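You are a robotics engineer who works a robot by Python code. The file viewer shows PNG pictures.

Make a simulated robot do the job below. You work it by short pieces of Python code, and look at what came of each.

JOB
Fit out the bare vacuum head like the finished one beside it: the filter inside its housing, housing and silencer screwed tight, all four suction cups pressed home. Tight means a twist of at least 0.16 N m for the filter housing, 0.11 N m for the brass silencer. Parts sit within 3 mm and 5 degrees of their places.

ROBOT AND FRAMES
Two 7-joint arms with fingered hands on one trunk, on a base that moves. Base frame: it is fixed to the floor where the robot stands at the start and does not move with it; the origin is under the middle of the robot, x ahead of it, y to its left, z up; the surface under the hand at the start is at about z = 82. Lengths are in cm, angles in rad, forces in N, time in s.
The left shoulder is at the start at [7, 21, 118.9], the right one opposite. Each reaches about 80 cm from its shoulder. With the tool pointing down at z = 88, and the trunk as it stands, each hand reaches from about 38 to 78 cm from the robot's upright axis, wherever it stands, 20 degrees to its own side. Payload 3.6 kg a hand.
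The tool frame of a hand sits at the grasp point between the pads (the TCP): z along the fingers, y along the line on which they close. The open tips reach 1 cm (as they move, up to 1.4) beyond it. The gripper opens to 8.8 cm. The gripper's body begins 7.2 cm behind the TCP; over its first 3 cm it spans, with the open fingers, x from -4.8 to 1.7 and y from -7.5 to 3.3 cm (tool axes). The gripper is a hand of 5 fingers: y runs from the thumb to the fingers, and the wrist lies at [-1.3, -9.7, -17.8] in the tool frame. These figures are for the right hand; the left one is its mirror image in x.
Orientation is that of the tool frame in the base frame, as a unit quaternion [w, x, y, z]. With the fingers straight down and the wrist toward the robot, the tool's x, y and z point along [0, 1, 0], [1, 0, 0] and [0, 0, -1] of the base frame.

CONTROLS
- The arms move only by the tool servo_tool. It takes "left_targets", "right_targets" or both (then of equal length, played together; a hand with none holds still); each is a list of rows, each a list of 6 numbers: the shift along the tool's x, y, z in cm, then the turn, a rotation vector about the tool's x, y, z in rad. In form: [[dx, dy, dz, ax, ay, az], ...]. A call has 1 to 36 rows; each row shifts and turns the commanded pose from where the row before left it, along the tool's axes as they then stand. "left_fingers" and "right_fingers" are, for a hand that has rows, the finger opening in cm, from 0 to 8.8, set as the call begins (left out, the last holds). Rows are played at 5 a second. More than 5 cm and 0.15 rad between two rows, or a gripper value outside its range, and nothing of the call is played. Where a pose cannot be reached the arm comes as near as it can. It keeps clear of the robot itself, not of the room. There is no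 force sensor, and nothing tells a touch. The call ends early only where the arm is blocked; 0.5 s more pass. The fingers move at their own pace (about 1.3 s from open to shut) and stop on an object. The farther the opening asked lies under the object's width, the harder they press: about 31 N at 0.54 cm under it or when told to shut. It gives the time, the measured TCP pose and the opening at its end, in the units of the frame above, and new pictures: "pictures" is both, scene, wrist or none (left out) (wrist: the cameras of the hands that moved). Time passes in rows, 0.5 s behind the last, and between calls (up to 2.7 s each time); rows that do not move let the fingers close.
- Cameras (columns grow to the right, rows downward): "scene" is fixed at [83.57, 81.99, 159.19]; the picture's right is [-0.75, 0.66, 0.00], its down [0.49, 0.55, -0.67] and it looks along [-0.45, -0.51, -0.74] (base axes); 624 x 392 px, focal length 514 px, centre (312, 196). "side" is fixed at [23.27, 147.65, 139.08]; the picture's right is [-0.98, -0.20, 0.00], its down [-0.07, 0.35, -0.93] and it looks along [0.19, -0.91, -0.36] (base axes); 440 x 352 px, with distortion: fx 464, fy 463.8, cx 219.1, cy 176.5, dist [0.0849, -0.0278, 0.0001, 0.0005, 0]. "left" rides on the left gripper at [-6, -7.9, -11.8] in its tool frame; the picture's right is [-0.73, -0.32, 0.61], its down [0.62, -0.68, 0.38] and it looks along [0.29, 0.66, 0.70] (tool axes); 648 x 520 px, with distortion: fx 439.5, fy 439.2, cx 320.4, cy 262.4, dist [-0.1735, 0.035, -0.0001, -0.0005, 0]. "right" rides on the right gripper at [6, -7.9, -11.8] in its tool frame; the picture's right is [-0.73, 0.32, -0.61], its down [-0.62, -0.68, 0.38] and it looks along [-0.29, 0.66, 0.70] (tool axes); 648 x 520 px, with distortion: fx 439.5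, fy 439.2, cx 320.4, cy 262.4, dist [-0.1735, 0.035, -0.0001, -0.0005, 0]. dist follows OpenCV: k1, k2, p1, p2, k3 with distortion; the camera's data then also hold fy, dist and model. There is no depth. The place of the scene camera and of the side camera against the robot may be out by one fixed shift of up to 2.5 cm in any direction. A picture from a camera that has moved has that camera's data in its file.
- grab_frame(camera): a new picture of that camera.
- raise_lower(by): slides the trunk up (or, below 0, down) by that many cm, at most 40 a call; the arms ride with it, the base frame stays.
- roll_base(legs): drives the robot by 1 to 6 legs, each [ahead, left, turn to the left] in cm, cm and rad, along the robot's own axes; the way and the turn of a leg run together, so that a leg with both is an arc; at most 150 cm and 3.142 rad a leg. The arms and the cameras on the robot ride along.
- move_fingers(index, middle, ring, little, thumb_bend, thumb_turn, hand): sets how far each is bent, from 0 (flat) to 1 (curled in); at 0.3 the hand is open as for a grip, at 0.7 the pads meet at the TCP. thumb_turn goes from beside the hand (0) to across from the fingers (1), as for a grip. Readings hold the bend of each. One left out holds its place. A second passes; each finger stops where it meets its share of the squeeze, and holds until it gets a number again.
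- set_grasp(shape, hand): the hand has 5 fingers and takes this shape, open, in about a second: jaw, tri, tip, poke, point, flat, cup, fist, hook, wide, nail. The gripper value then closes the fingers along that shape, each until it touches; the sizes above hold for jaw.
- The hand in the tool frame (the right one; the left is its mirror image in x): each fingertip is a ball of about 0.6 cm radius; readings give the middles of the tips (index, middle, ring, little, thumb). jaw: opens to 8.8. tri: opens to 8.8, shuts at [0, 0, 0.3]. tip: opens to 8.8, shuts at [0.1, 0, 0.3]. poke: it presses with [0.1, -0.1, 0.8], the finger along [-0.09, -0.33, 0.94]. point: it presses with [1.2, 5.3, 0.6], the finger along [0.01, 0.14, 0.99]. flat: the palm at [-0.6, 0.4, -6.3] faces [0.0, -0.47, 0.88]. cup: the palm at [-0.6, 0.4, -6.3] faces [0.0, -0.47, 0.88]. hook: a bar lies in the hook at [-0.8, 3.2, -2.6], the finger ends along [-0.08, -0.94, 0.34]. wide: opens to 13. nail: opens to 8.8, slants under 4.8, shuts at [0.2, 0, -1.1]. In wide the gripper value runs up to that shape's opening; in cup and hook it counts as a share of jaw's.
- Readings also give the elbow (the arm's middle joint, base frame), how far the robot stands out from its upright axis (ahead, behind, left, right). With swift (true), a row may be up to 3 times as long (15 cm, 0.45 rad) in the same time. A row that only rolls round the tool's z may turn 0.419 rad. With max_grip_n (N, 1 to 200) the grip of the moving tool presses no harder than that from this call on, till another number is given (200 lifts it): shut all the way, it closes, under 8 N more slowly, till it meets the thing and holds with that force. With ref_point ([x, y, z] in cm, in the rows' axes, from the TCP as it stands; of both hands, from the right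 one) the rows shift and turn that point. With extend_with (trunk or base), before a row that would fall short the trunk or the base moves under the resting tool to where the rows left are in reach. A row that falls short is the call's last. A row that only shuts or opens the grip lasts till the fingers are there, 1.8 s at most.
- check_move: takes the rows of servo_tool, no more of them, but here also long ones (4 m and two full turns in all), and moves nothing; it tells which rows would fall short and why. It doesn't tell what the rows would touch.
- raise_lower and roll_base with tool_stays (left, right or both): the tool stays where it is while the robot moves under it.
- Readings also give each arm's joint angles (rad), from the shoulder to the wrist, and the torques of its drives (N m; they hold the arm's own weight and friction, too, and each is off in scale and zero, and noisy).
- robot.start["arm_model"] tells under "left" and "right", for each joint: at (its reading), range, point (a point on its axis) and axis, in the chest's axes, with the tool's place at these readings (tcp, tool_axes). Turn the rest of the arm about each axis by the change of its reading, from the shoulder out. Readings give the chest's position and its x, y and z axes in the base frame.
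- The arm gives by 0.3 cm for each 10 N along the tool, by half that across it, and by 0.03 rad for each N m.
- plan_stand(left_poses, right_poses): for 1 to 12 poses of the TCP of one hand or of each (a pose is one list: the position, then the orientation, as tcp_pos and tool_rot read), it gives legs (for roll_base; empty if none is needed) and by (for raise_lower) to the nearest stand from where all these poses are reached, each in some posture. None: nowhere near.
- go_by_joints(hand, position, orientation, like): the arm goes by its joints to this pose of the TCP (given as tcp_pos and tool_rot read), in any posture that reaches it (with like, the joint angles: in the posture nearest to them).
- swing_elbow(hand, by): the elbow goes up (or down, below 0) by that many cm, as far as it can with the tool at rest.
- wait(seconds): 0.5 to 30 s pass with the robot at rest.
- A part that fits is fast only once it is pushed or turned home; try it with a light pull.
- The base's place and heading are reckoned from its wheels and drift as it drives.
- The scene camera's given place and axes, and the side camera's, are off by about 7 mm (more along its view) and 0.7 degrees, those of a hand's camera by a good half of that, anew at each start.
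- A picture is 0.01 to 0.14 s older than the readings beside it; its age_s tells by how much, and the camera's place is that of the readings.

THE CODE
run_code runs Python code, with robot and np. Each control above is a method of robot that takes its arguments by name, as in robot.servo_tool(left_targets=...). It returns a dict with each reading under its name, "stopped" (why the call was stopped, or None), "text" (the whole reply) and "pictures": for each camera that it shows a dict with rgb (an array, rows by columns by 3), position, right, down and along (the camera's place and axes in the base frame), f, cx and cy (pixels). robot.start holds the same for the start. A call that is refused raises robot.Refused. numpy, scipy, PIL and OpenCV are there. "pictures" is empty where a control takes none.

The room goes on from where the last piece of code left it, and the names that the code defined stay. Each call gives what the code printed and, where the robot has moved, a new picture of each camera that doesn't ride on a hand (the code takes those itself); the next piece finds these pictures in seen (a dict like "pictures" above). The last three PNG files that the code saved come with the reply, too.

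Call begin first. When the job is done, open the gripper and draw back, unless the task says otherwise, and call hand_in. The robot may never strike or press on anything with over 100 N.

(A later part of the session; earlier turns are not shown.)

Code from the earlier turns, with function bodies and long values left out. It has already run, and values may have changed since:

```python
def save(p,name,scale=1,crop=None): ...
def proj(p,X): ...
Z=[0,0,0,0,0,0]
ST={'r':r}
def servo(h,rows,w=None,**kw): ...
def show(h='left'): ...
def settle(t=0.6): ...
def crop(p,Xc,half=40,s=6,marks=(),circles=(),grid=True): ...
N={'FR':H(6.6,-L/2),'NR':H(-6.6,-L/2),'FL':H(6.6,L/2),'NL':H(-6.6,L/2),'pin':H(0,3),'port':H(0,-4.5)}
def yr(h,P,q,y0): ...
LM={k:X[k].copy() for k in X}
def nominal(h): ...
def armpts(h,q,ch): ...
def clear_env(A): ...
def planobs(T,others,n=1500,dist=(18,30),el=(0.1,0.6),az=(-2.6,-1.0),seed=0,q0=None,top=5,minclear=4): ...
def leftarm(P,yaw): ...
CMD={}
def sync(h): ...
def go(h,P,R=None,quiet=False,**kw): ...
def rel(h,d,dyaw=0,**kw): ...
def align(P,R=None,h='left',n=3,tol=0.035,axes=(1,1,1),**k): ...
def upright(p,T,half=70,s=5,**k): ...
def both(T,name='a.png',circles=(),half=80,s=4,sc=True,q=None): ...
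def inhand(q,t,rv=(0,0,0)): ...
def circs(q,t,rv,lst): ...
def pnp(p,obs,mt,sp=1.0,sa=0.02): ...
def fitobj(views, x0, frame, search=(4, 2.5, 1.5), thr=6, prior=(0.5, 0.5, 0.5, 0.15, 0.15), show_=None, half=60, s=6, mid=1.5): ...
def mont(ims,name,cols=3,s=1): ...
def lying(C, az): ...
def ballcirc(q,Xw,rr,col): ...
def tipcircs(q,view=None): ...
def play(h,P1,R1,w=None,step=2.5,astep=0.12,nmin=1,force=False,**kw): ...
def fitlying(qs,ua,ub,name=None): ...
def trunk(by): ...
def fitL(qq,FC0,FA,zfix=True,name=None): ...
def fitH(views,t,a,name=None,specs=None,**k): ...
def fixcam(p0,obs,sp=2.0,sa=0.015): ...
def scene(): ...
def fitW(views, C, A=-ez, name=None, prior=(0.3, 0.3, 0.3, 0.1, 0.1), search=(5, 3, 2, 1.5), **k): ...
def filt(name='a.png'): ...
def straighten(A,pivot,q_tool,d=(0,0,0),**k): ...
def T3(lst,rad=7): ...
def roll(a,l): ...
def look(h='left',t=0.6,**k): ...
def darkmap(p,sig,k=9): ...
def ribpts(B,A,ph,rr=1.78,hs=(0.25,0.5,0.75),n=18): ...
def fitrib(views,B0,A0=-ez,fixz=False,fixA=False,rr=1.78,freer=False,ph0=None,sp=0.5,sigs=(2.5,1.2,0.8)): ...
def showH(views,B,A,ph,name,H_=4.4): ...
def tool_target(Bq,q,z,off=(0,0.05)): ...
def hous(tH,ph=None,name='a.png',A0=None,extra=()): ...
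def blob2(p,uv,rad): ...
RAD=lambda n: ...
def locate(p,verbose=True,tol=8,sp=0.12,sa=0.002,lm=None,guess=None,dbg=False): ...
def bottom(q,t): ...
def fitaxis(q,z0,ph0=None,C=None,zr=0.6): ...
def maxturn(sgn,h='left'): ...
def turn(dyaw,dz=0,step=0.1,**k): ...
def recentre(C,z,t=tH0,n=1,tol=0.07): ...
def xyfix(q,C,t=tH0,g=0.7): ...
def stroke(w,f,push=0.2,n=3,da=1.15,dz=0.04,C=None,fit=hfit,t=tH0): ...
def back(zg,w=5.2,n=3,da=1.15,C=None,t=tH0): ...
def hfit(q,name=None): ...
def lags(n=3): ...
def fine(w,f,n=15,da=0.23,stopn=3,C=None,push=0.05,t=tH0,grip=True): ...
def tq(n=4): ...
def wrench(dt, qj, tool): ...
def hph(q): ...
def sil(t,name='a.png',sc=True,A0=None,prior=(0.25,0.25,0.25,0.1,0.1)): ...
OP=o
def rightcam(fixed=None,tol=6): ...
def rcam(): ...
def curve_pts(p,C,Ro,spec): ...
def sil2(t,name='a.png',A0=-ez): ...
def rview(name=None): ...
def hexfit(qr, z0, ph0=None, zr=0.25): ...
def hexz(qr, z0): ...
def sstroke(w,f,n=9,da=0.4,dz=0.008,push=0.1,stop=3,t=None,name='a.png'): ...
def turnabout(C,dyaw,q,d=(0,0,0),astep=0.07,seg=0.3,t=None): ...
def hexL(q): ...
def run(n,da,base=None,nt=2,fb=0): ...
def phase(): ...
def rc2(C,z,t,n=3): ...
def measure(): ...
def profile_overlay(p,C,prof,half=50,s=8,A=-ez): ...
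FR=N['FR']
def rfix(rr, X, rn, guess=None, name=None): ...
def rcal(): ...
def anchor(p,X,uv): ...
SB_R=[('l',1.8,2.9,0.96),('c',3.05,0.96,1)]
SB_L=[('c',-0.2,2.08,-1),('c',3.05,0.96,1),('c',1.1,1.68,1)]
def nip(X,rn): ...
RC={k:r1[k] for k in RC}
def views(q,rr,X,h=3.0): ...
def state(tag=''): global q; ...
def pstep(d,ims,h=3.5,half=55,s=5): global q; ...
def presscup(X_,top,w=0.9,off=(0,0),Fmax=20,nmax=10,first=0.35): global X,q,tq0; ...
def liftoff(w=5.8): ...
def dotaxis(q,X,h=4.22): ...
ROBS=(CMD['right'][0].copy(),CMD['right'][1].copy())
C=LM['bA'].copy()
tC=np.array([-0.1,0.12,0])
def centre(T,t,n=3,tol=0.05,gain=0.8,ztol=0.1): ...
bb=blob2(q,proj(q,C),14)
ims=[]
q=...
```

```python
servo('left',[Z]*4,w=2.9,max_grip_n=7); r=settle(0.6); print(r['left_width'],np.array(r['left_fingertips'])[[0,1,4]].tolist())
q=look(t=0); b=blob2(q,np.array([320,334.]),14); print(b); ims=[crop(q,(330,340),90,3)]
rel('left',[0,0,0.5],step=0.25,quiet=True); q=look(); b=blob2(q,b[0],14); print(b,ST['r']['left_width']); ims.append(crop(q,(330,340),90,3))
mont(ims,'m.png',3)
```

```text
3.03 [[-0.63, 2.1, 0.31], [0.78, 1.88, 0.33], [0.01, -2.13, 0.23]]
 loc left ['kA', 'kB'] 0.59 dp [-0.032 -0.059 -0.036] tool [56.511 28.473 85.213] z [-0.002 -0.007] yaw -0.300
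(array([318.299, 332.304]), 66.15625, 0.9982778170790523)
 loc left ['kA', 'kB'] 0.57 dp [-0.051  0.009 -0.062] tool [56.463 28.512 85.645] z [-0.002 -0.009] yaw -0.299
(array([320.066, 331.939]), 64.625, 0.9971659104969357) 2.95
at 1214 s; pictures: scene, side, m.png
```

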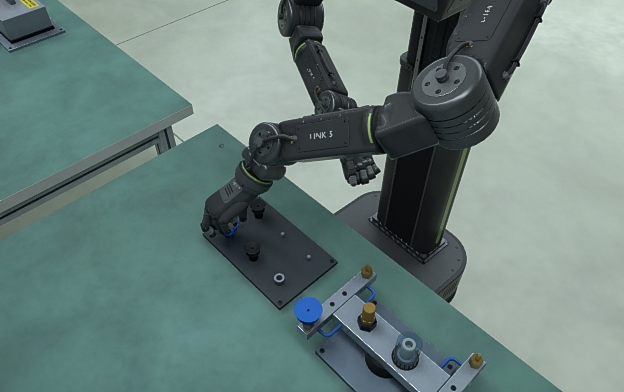

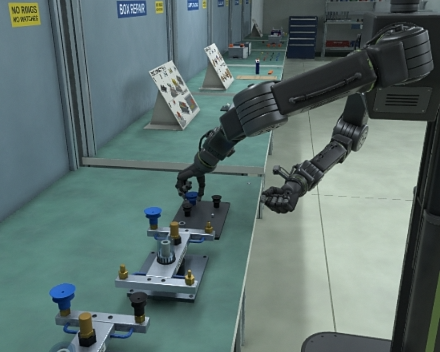

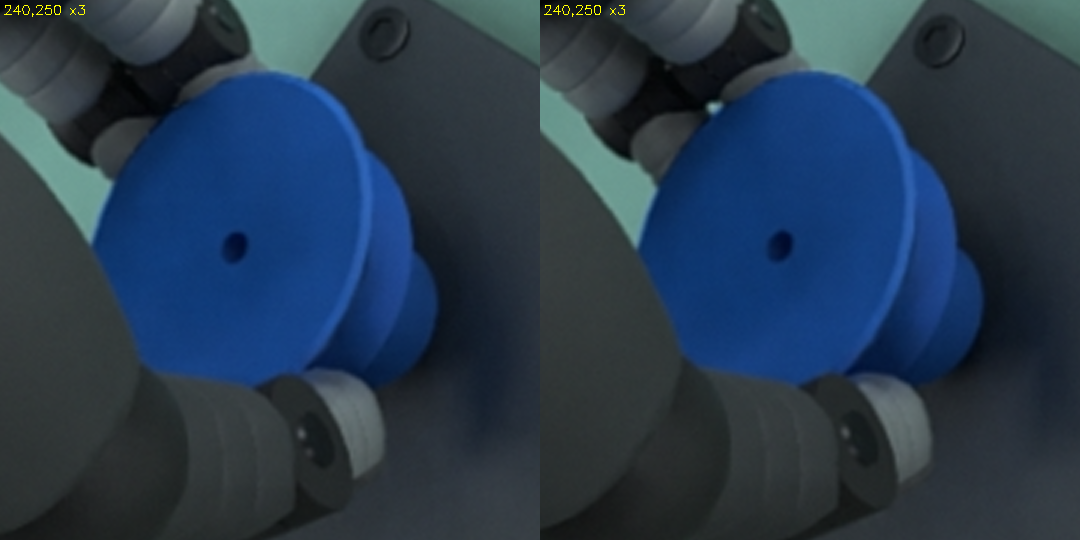

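```python
rel('left',[0,0,2.0],step=0.4,quiet=True); rel('left',[0,0,10.5],step=1.2)
go('left',[FR[0]-0.2,FR[1]+0.1,98.0],-0.3,step=1.5)
go('right',ROBS[0],ROBS[1],step=2)
go('left',[FR[0]-0.2,FR[1]+0.1,96.6],-0.3,step=0.7)
q=look(); b=blob2(q,b[0],14); print(b,ST['r']['left_width'])
rr=rcam()
CFR=FR+[-0.05,0,4.33]
def rfixcup(rr,C0,specs,name=None):
    Cn,An=fitW([(rr,specs)],C0,name=name,prior=(0.3,0.3,0.3,0.002,0.002),search=(6,4,2,1.5),half=50,s=6)
    d=Cn-C0; v=C0-np.array(rr['position']); v/=np.linalg.norm(v); d=d-v*(d@v)
    p=dict(rr); p['position']=np.array(rr['position'])-d; print('cam shift',-d); return p
r1=rfixcup(rr,CFR,SB_R[:1]+[('c',-0.2,2.08,-1)],'m2.png'); RC={k:r1[k] for k in RC}
P,R=q['tool']; Cd=P+R@np.array([-0.26,0.17,-0.42])
Cf,Af=fitW([(q,SB_L),(r1,SB_R)],Cd,name='m3.png',half=75,s=5)
print(Cf,Af,'in tool',R.T@(Cf-P),R.T@Af,'bottom',R.T@(Cf+3.05*Af-P), proj(q,Cf),b[0])
```

```text
left t 1217.8 P [56.72 28.66 98.14] yaw -0.304 zaxis [-0.001 -0.006 -1.   ] w 2.85 stop None
left t 1222.0 P [59.07 54.23 97.87] yaw -0.307 zaxis [-0.002 -0.011 -1.   ] w 2.81 stop None
right t 1223.0 P [39.33 42.07 92.85] yaw 1.216 zaxis [0.387 0.773 0.503] w 0.02 stop None
left t 1224.1 P [59.09 54.23 96.59] yaw -0.307 zaxis [-0.005 -0.006 -1.   ] w 2.81 stop None
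 loc left ['b1', 'h1', 'h2'] 0.12 dp [-0.072 -0.049 -0.06 ] tool [59.077 54.244 96.587] z [-0.002 -0.008] yaw -0.305
(array([320.815, 333.479]), 66.28125, 0.9974666857867542) 2.81
 fit [-0.873 -0.473  0.256 -0.001 -0.001] n 37 inl 37 med px 0.05
cam shift [-0.102  0.073  0.253]
 fit [0.013 0.066 0.044 0.012 0.014] n 68 inl 54 med px 0.28
[59.227 53.961 96.965] [-0.012  0.014 -1.   ] in tool [-0.228  0.229 -0.377] [ 0.018 -0.017  1.   ] bottom [-0.173  0.178  2.673] [321.433 332.328] [320.815 333.479]
at 1225 s; pictures: scene, side, m2.png, m3.png
```

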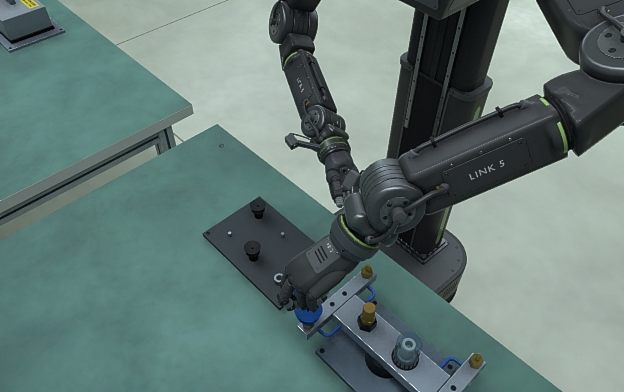

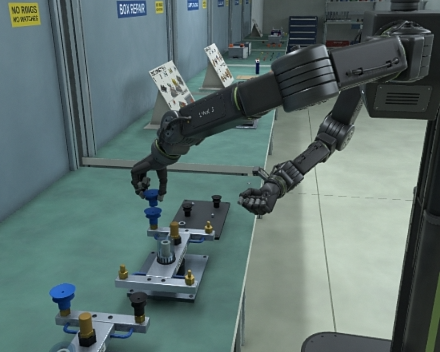

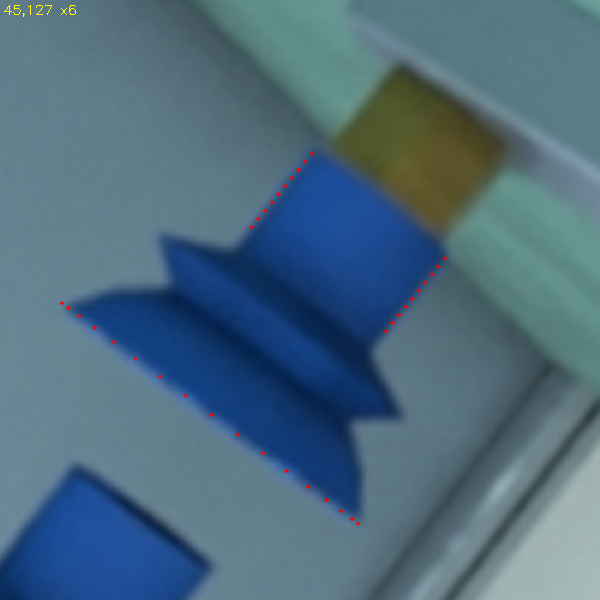

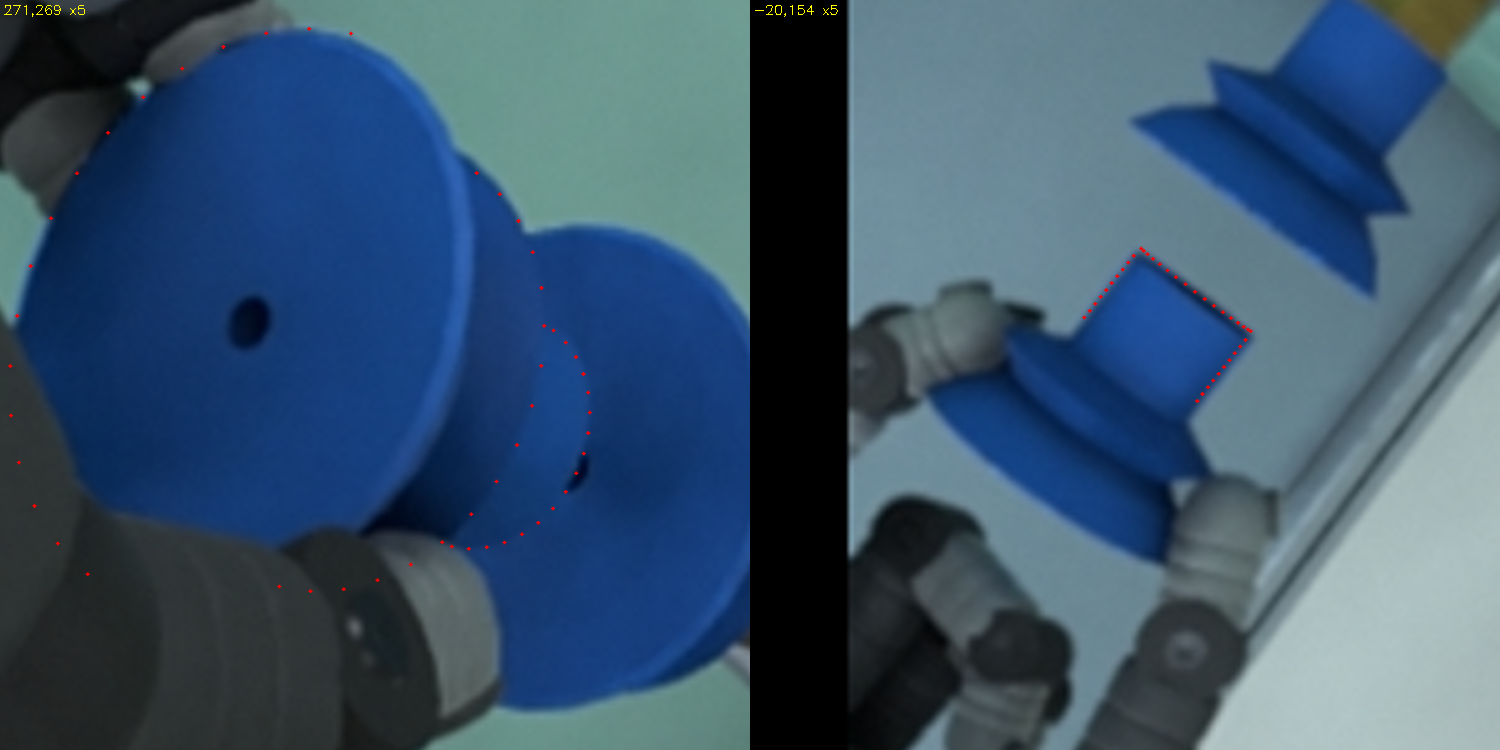

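```python
Rv=(q,r1)
FL=N['FL']
rel('left',[0,0,2.0],step=1.0,quiet=True)
go('left',[FL[0]-0.2,FL[1]+0.1,98.6],-0.3,step=1.5)
go('left',[FL[0]-0.2,FL[1]+0.1,96.6],-0.3,step=0.8)
q=look(); b=blob2(q,b[0],14); print(b,ST['r']['left_width'],ST['r']['left_joint angles'])
mont([q['rgb'],crop(q,FL+[0,0,1.2],32,8,circles=nip(FL,0.46)),rcam()['rgb']],'m.png',3)
```

```text
left t 1228.7 P [58.22 75.16 98.12] yaw -0.308 zaxis [-0.004 -0.008 -1.   ] w 2.82 stop None
left t 1229.9 P [58.46 75.16 96.37] yaw -0.305 zaxis [-0.004 -0.008 -1.   ] w 2.82 stop None
 loc left ['b1', 'h3', 'h4'] 0.09 dp [-0.01  -0.036  0.013] tool [58.448 75.091 96.283] z [-0.003 -0.009] yaw -0.306
(array([320.82, 333.45]), 64.40625, 0.9978747076483974) 2.82 [1.356, 1.091, -1.745, 0.902, 2.211, -0.703, -0.806]
at 1231 s; pictures: scene, side, m.png
```

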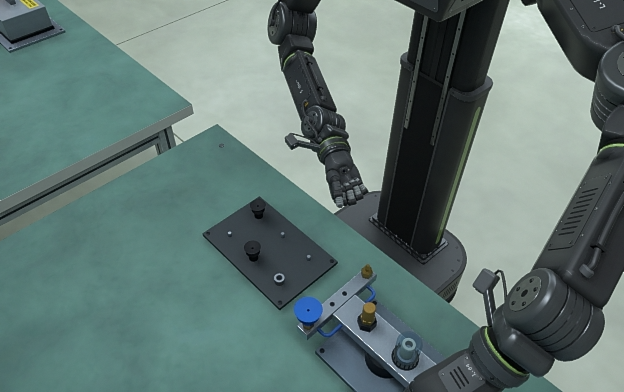

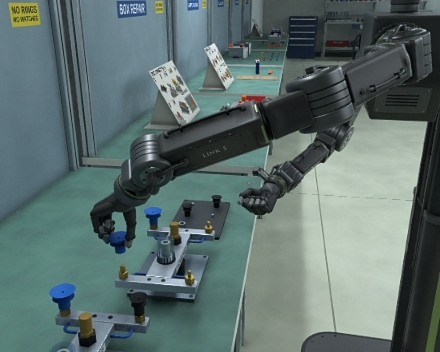

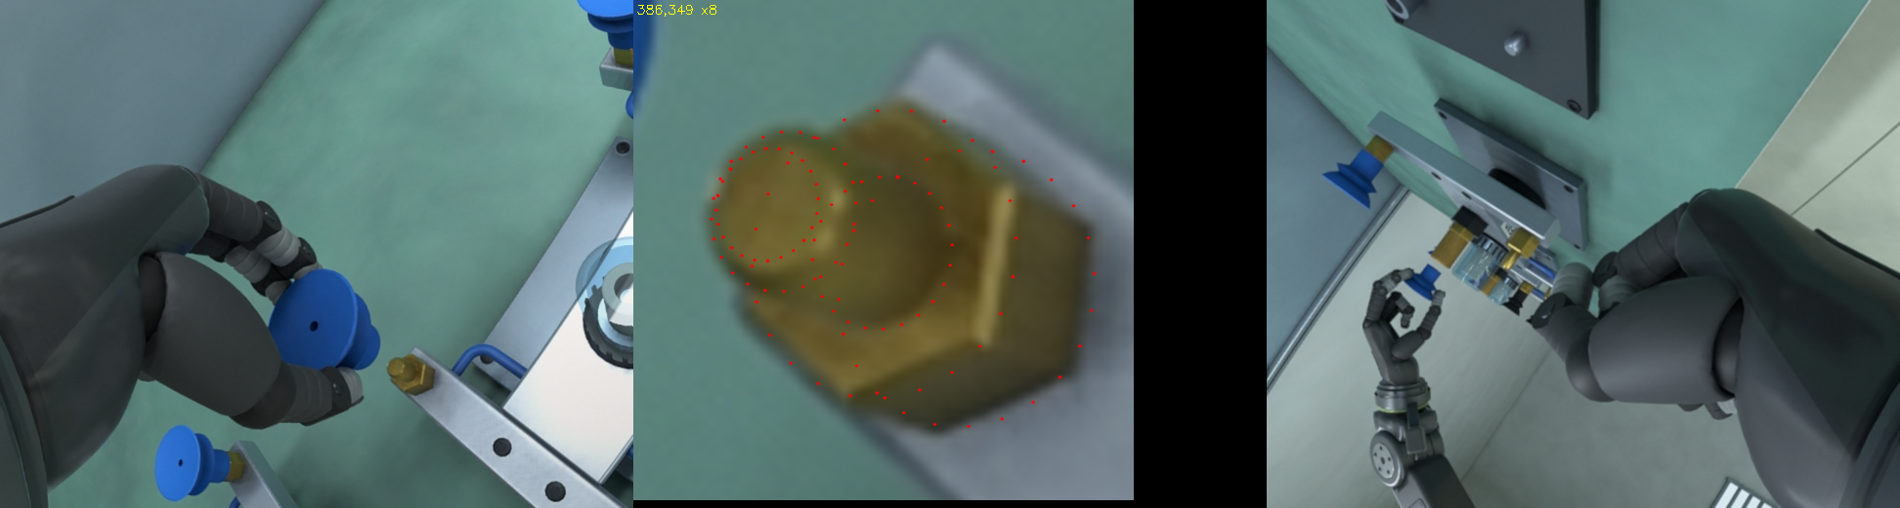

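```python
go('right',[47,44,92.7],OP[2],step=2)
q=look(); r1=rcal()
P,R=q['tool']; Cd=P+R@np.array([-0.26,0.17,-0.42])
mont([r1['rgb'],crop(r1,FL+[0,0,1.5],26,10,circles=nip(FL,0.46))],'m.png',2)
```

```text
right t 1231.9 P [46.89 44.05 92.46] yaw 1.469 zaxis [0.183 0.846 0.5  ] w 0.02 stop None
 loc left ['b1', 'h3', 'h4'] 0.09 dp [-0.005 -0.04   0.009] tool [58.46  75.093 96.267] z [-0.003 -0.009] yaw -0.306
at 1233 s; pictures: scene, side, m.png
```

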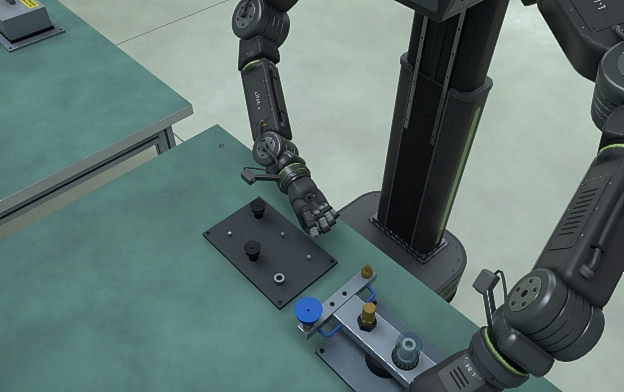

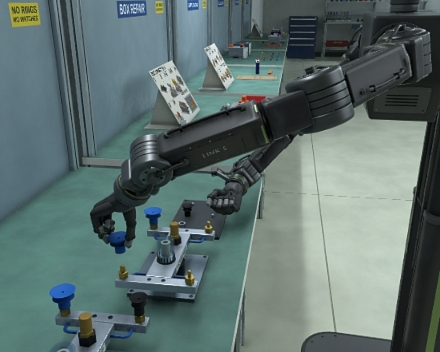

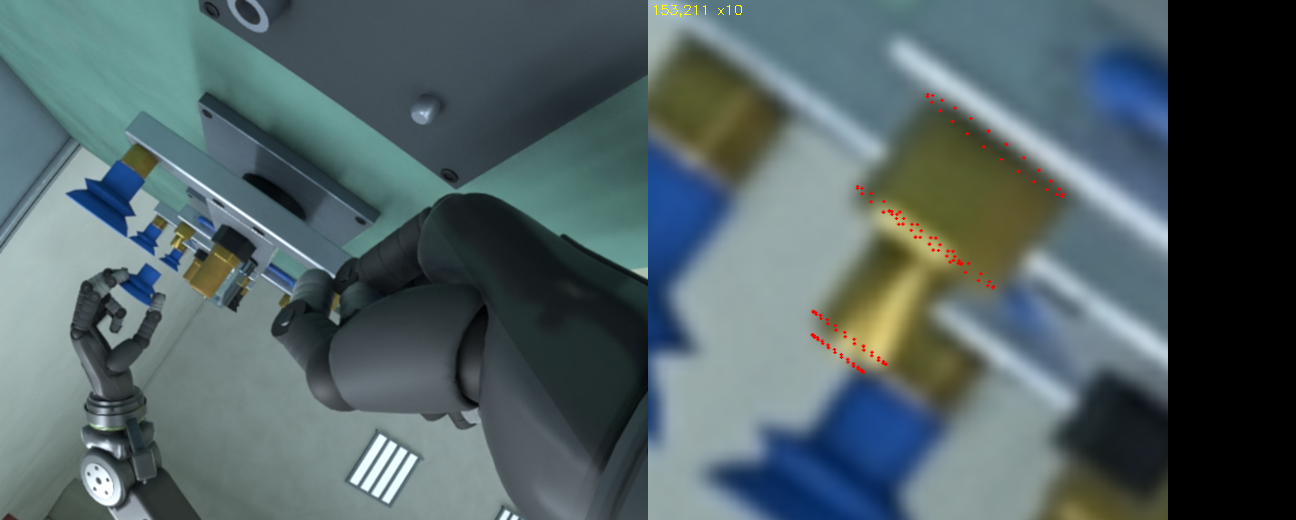

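```python
r1=anchor(r1,FL+[0,0,1.2],proj(r1,FL+[0,0,1.2])+[0.0,0.4]); RC={k:r1[k] for k in RC}
Cf,Af=fitW([(q,SB_L),(r1,SB_R)],Cd,name='m3.png',half=75,s=5)
print(Cf,Af,'in tool',R.T@(Cf-P),R.T@Af,'bottom',R.T@(Cf+3.05*Af-P), proj(q,Cf),b[0])
```

```text
anchor [ 0.024 -0.006 -0.033]
 fit [0.008 0.062 0.032 0.014 0.008] n 74 inl 70 med px 0.33
[58.607 74.806 96.657] [-0.014  0.008 -1.   ] in tool [-0.233  0.227 -0.388] [ 0.013 -0.016  1.   ] bottom [-0.194  0.178  2.661] [321.365 332.186] [320.82 333.45]
at 1233 s; pictures: m3.png
```

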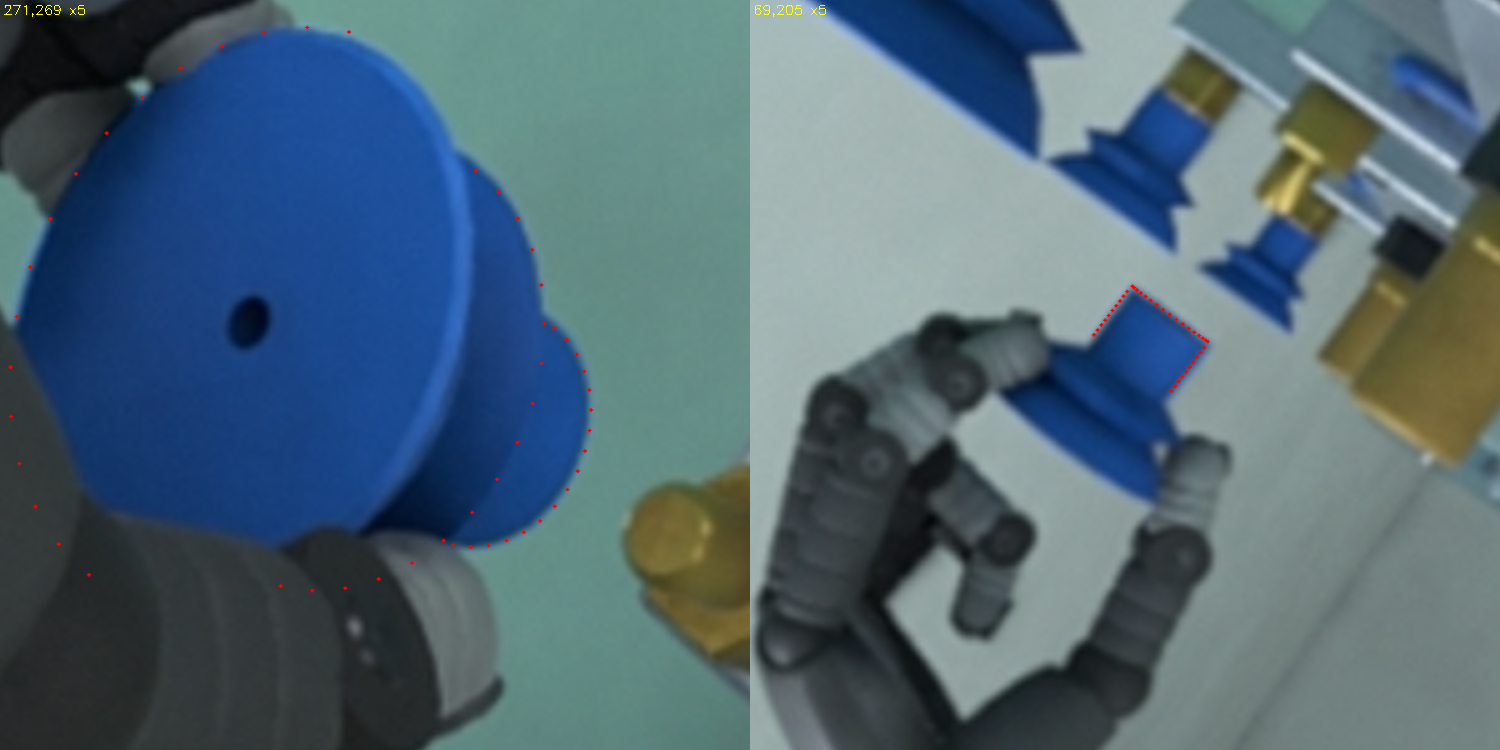

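```python
tB=np.array([-0.19,0.17,2.66]); X=FL; dot0=b[0].copy()
Bt=bottom(q,tB)
straighten(Af,Bt,P,d=(X[0]-Bt[0],X[1]-Bt[1],-1.8),step=0.5)
q=centre([X[0],X[1],91.1],tB,n=4,gain=0.7)
def views(q,rr,X,h=3.0,half=36,s=11): mont([upright(rr,X+[0,0,h],half,s),upright(q,X+[0,0,h-0.8],80,5)],'m2.png',2)
views(q,rcam(),X)
```

```text
left t 1234.4 P [58.07 75.25 94.45] yaw -0.307 zaxis [ 0.012 -0.013 -1.   ] w 2.82 stop None
  err [ 0.16   0.013 -0.704] n 3
  err [ 0.082  0.099 -0.314] n 3
  err [-0.015  0.009 -0.134] n 3
  err [-0.032  0.008 -0.019] n 3
at 1238 s; pictures: scene, side, m2.png
```

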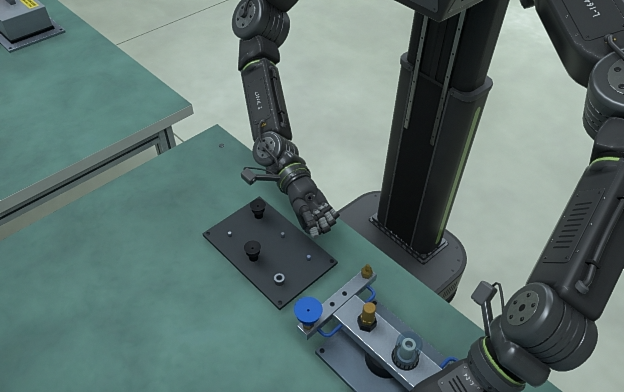

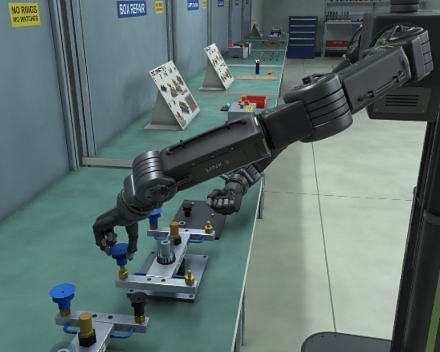

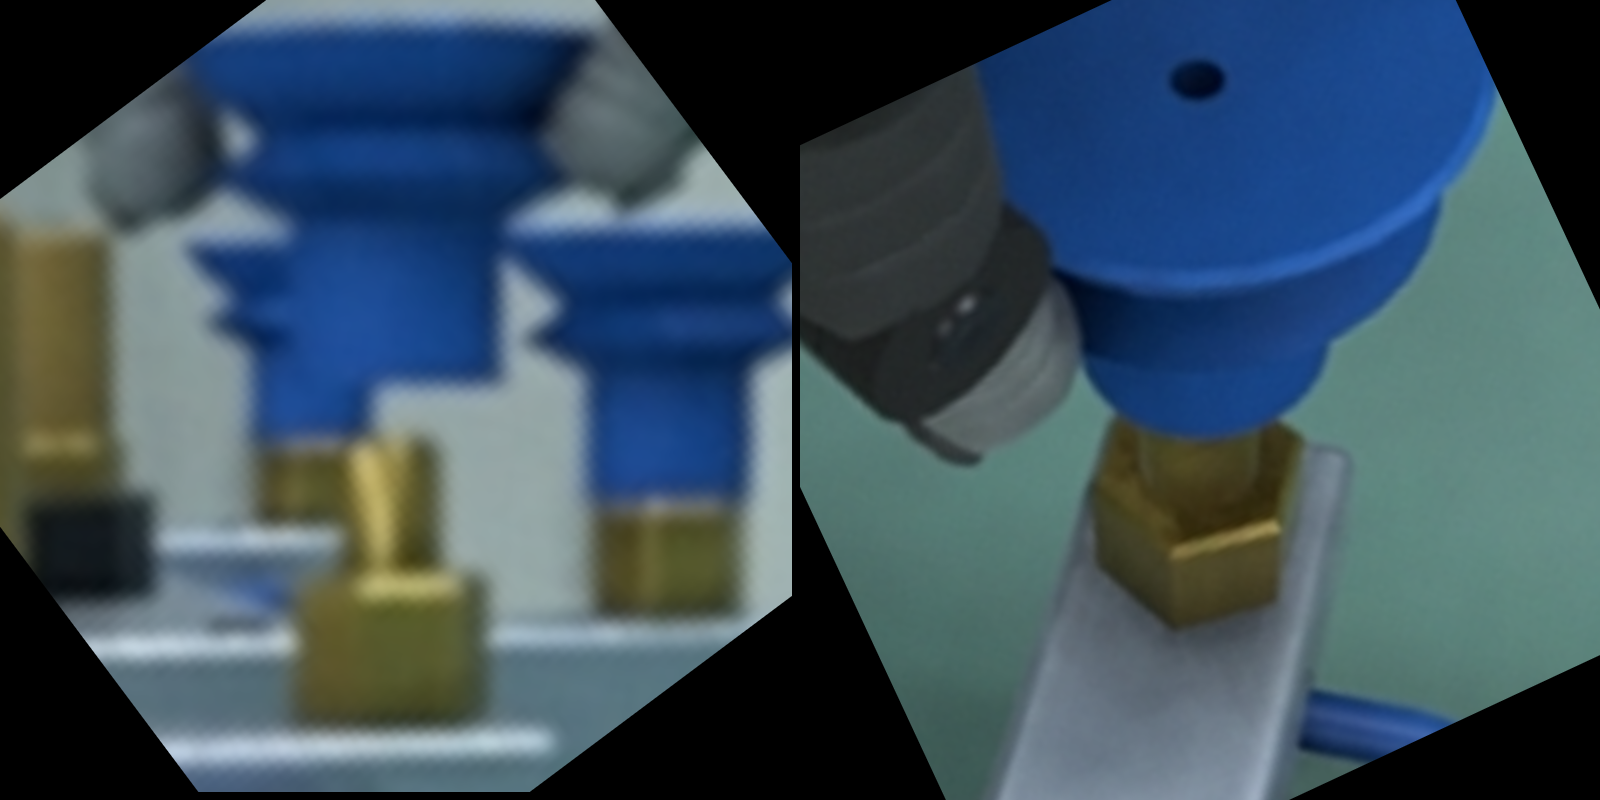

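```python
def insert(zend=2.0,step=0.28,half=36,s=8):
    global q
    ims=[]; state()
    for i in range(7):
        e=bottom(q,tB)-X
        if e[2]<zend+0.08: break
        c=np.clip(-0.6*e[:2],-0.08,0.08)
        rel('left',[c[0],c[1],-min(step,e[2]-zend+0.05)],quiet=True,step=0.15); state(); ims.append(upright(rcam(),X+[0,0,3],half,s))
        bb=blob2(q,dot0,14)
        if bb is None or np.linalg.norm(bb[0]-dot0)>3.5: break
    return ims
ims=insert(); mont(ims[-3:],'m2.png',3)
```

```text
bottom [ 0.031 -0.015  3.079] cmdz 93.99 dot [-0.046  0.017] w 2.82 n 3
 bottom [-0.152  0.012  2.722] cmdz 93.71 dot [-0.077  0.032] w 2.82 n 3
 bottom [ 0.003 -0.017  2.515] cmdz 93.43 dot [-0.061 -0.003] w 2.82 n 3
 bottom [0.065 0.06  2.27 ] cmdz 93.15 dot [-0.404  0.271] w 2.82 n 3
 bottom [0.018 0.052 2.068] cmdz 92.87 dot [-2.35  -1.593] w 2.84 n 3
at 1244 s; pictures: scene, side, m2.png
```

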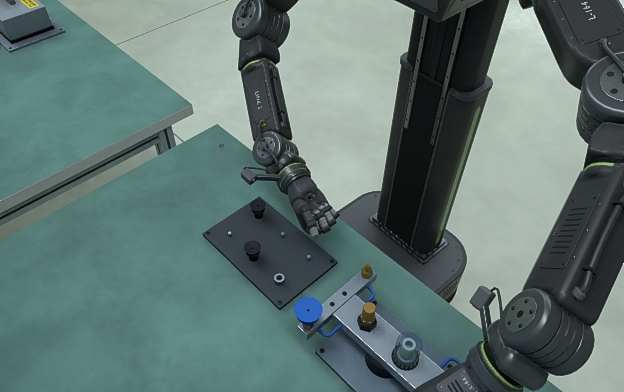

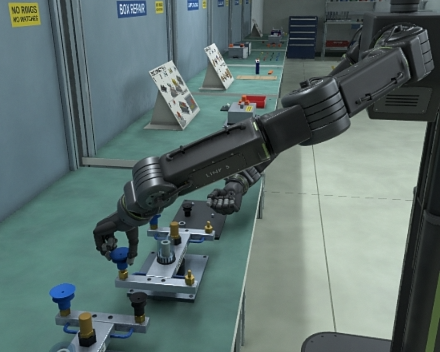

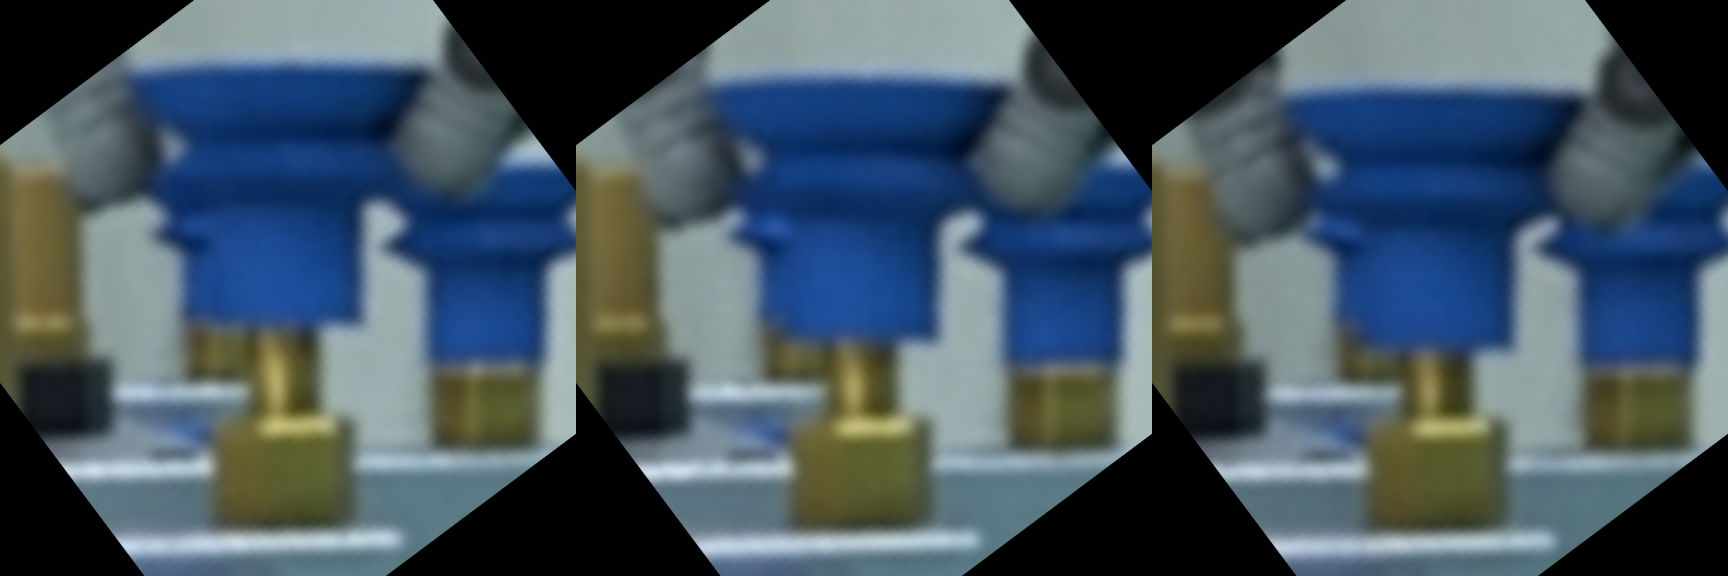

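```python
rel('left',[-0.02,-0.03,-0.15],quiet=True,step=0.15); state(); ims=[upright(rcam(),X+[0,0,3],36,8)]
w0=ST['r']['left_width']
servo('left',[Z]*4,w=w0+0.6); settle(0.5); ims.append(upright(rcam(),X+[0,0,3],36,8))
servo('left',[Z]*5,w=5.6); state(); ims.append(upright(rcam(),X+[0,0,3],36,8))
mont(ims,'m2.png',3)
```

```text
bottom [-0.003 -0.074  1.96 ] cmdz 92.72 dot [-3.805 -4.124] w 2.89 n 3
 bottom [-0.035 -0.017  1.79 ] cmdz 92.72 dot [-5.746 -6.668] w 5.93 n 2
at 1249 s; pictures: scene, side, m2.png
```

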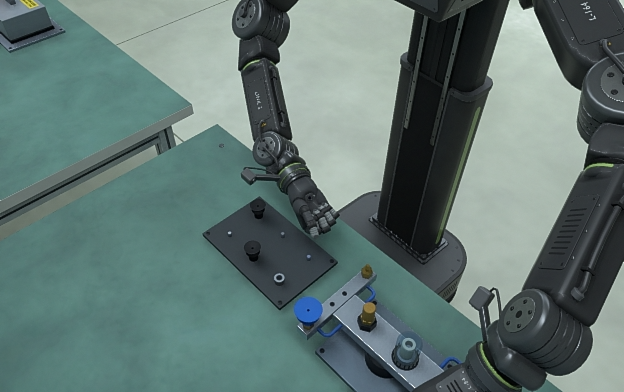

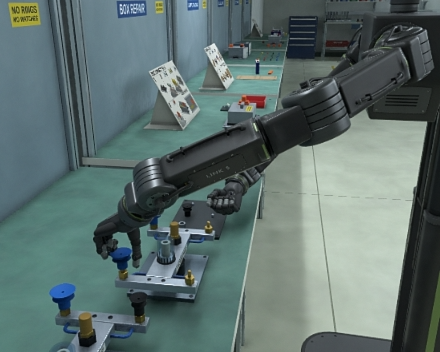

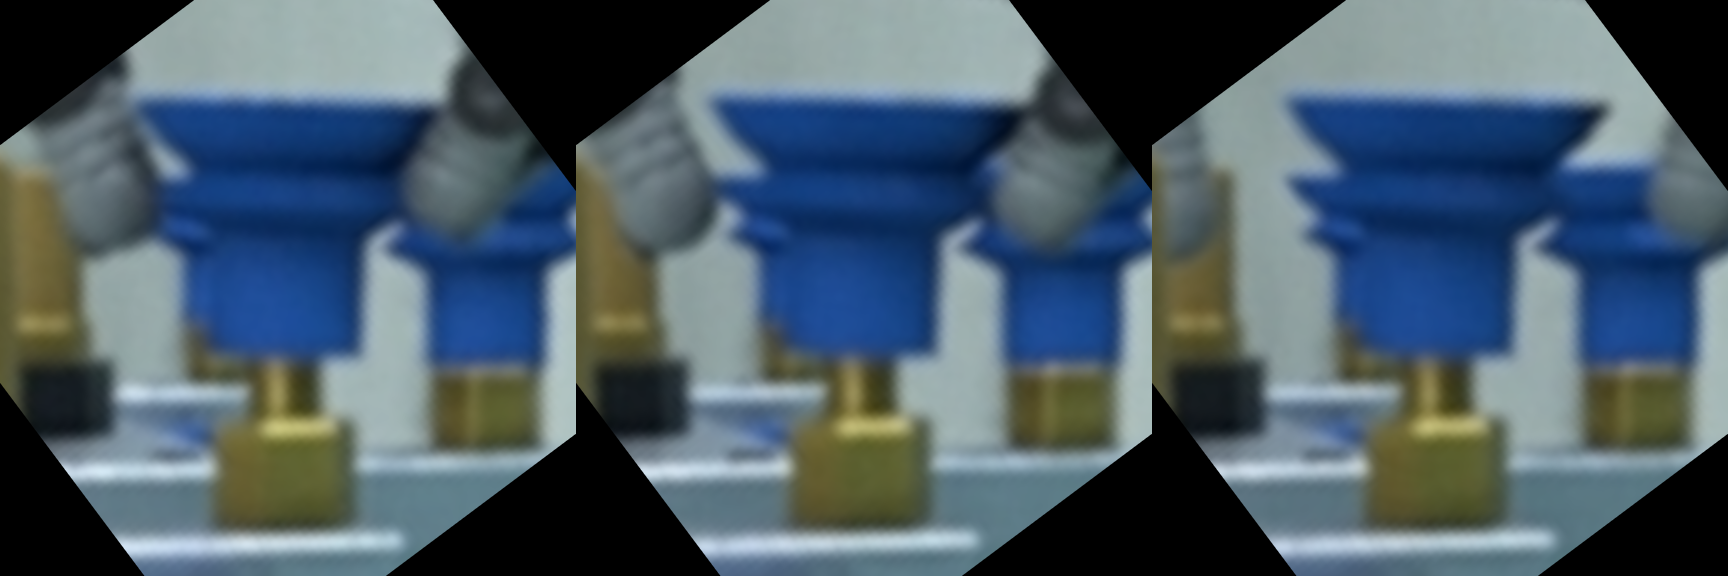

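```python
rel('left',[0,0,4.0],quiet=True,step=0.8); go('left',CMD['left'][0],-0.3,quiet=True)
q=look(); print(dotaxis(q,FL,5.1))
_ps=pstep
def pstep(d,ims,h=3.2,half=None,s=None):
    dist=np.linalg.norm(np.array(RC['position'])-X); hf=int(1800/dist)
    return _ps(d,ims,h,hf,max(3,int(235/hf)))
ims=presscup(FL,5.1,off=(0.1,-0.03),Fmax=20,nmax=10)
mont(ims[-8:],'m2.png',4)
```

```text
loc left ['b1', 'h3', 'h4'] 0.08 dp [-0.044 -0.169 -0.013] tool [58.029 75.293 96.565] z [-0.    -0.006] yaw -0.307
[ 0.027 -0.091  5.275]
  err [0.026 0.049 0.101] n 3
  err [ 0.023  0.061 -0.002] n 3
  err [-0.056 -0.013 -0.025] n 3
  err [-0.056 -0.013 -0.026] n 3
tip [ 0.193 -0.016  5.579] cmd-true z 0.13 F [ 0.8 -0.2 -2.1] w 0.67 tips [[-0.73, 1.15, 0.34], [0.76, 1.03, 0.24], [-0.02, -1.15, 0.32]] None
tip [ 0.171 -0.033  5.294] cmd-true z 0.12 F [-0.1  0.3 -0.6] w 0.85 tips [[-0.82, 1.03, 0.28], [0.8, 1.01, 0.27], [-0.04, -0.91, 0.24]] None
tip [ 0.164 -0.072  5.211] cmd-true z -0.10 F [ 0.4  0.8 -7.2] w 0.91 tips [[-0.67, 0.95, 0.31], [0.7, 1.1, 0.36], [0.07, -1.19, 0.3]] None
tip [ 0.102 -0.066  5.022] cmd-true z -0.21 F [ -0.5   1.6 -11.2] w 1.08 tips [[-0.72, 1.03, 0.31], [0.69, 1.07, 0.35], [0.03, -1.08, 0.1]] None
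tip [ 0.077 -0.057  4.616] cmd-true z -0.10 F [-2.2  1.2 -9.6] w 1.14 tips [[-0.73, 1.02, 0.37], [0.72, 1.07, 0.28], [-0.03, -1.08, 0.21]] None
tip [ 0.002 -0.002  4.651] cmd-true z -0.44 F [  0.7   0.9 -16.5] w 1.01 tips [[-0.72, 0.93, 0.31], [0.74, 0.95, 0.36], [0.04, -1.13, 0.21]] None
tip [-0.02  -0.     4.685] cmd-true z -0.77 F [  1.6   1.1 -22.9] w 0.77 tips [[-0.72, 0.93, 0.31], [0.74, 0.95, 0.36], [0.01, -0.98, 0.29]] None
at 1278 s; pictures: scene, side, m2.png
```

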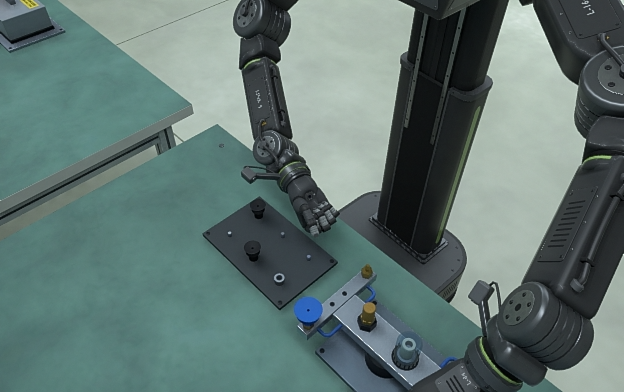

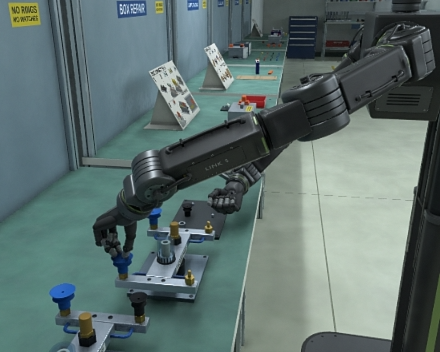

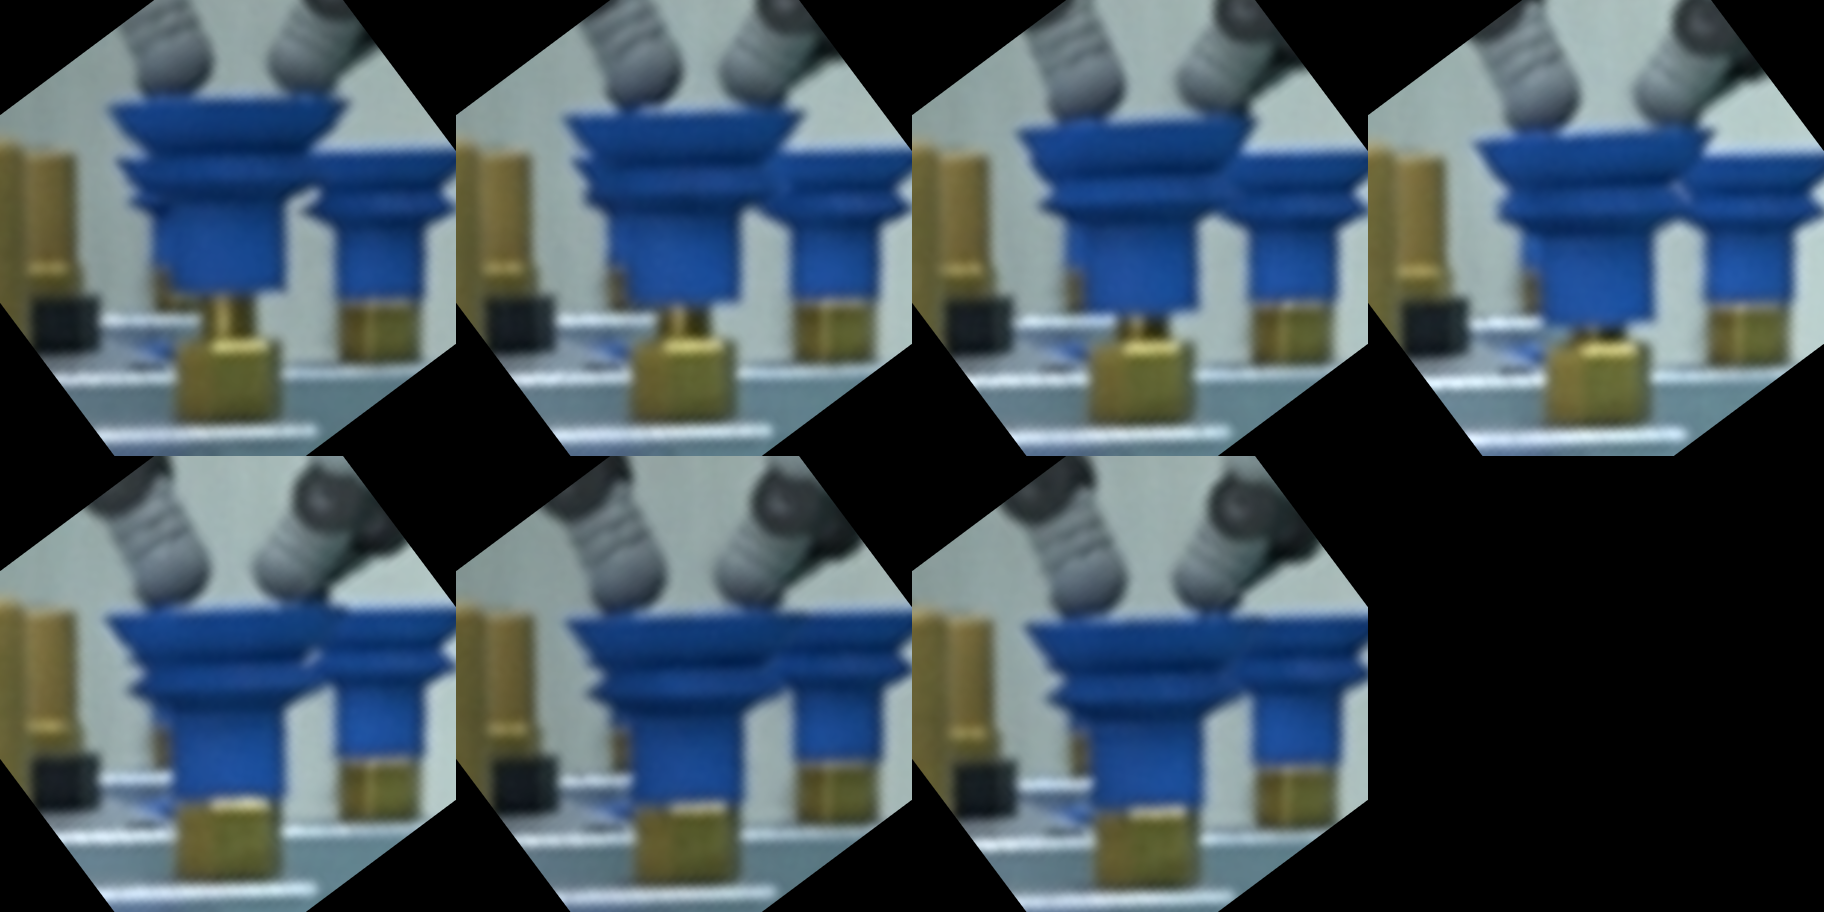

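```python
liftoff(); q=look(); rr=rcam()
Cf,Af=fitW([(q,SB_L),(rr,SB_R[:1])],FL+[0,0,4.3],name='m3.png',half=75,s=5)
print(dotaxis(q,FL),Cf-FL,Af)
rel('left',[0,0,3],quiet=True)
go('right',[35.5,42,92.7],OP[2],step=2)
C=LM['kB'].copy()
go('left',[C[0]+1,C[1]+8,99],-0.3,w=4.4,max_grip_n=7)
go('left',[C[0]+0.2,C[1],92],-0.3)
q=look(); mont([q,rcal()],'m.png',2)
```

```text
loc left ['b1', 'h3', 'h4'] 0.07 dp [-0.074 -0.142  0.02 ] tool [58.304 75.096 96.001] z [ 0.    -0.005] yaw -0.308
 fit [-0.053 -0.21  -0.209 -0.06  -0.006] n 58 inl 51 med px 0.21
[ 0.    -0.001  4.228] [-0.21  -0.053  4.509] [ 0.059 -0.006 -0.998]
right t 1285.1 P [35.58 41.96 92.7 ] yaw 1.466 zaxis [0.189 0.847 0.498] w 0.02 stop None
left t 1288.2 P [56.82 43.6  98.81] yaw -0.305 zaxis [ 0.001 -0.004 -1.   ] w 4.35 stop None
left t 1290.4 P [56.16 35.19 92.06] yaw -0.305 zaxis [ 0.001 -0.004 -1.   ] w 4.35 stop None
 loc left ['kB'] 0.02 dp [-0.04  -0.026 -0.026] tool [56.136 35.142 92.051] z [ 0.001 -0.004] yaw -0.309
at 1291 s; pictures: scene, side, m3.png, m.png
```

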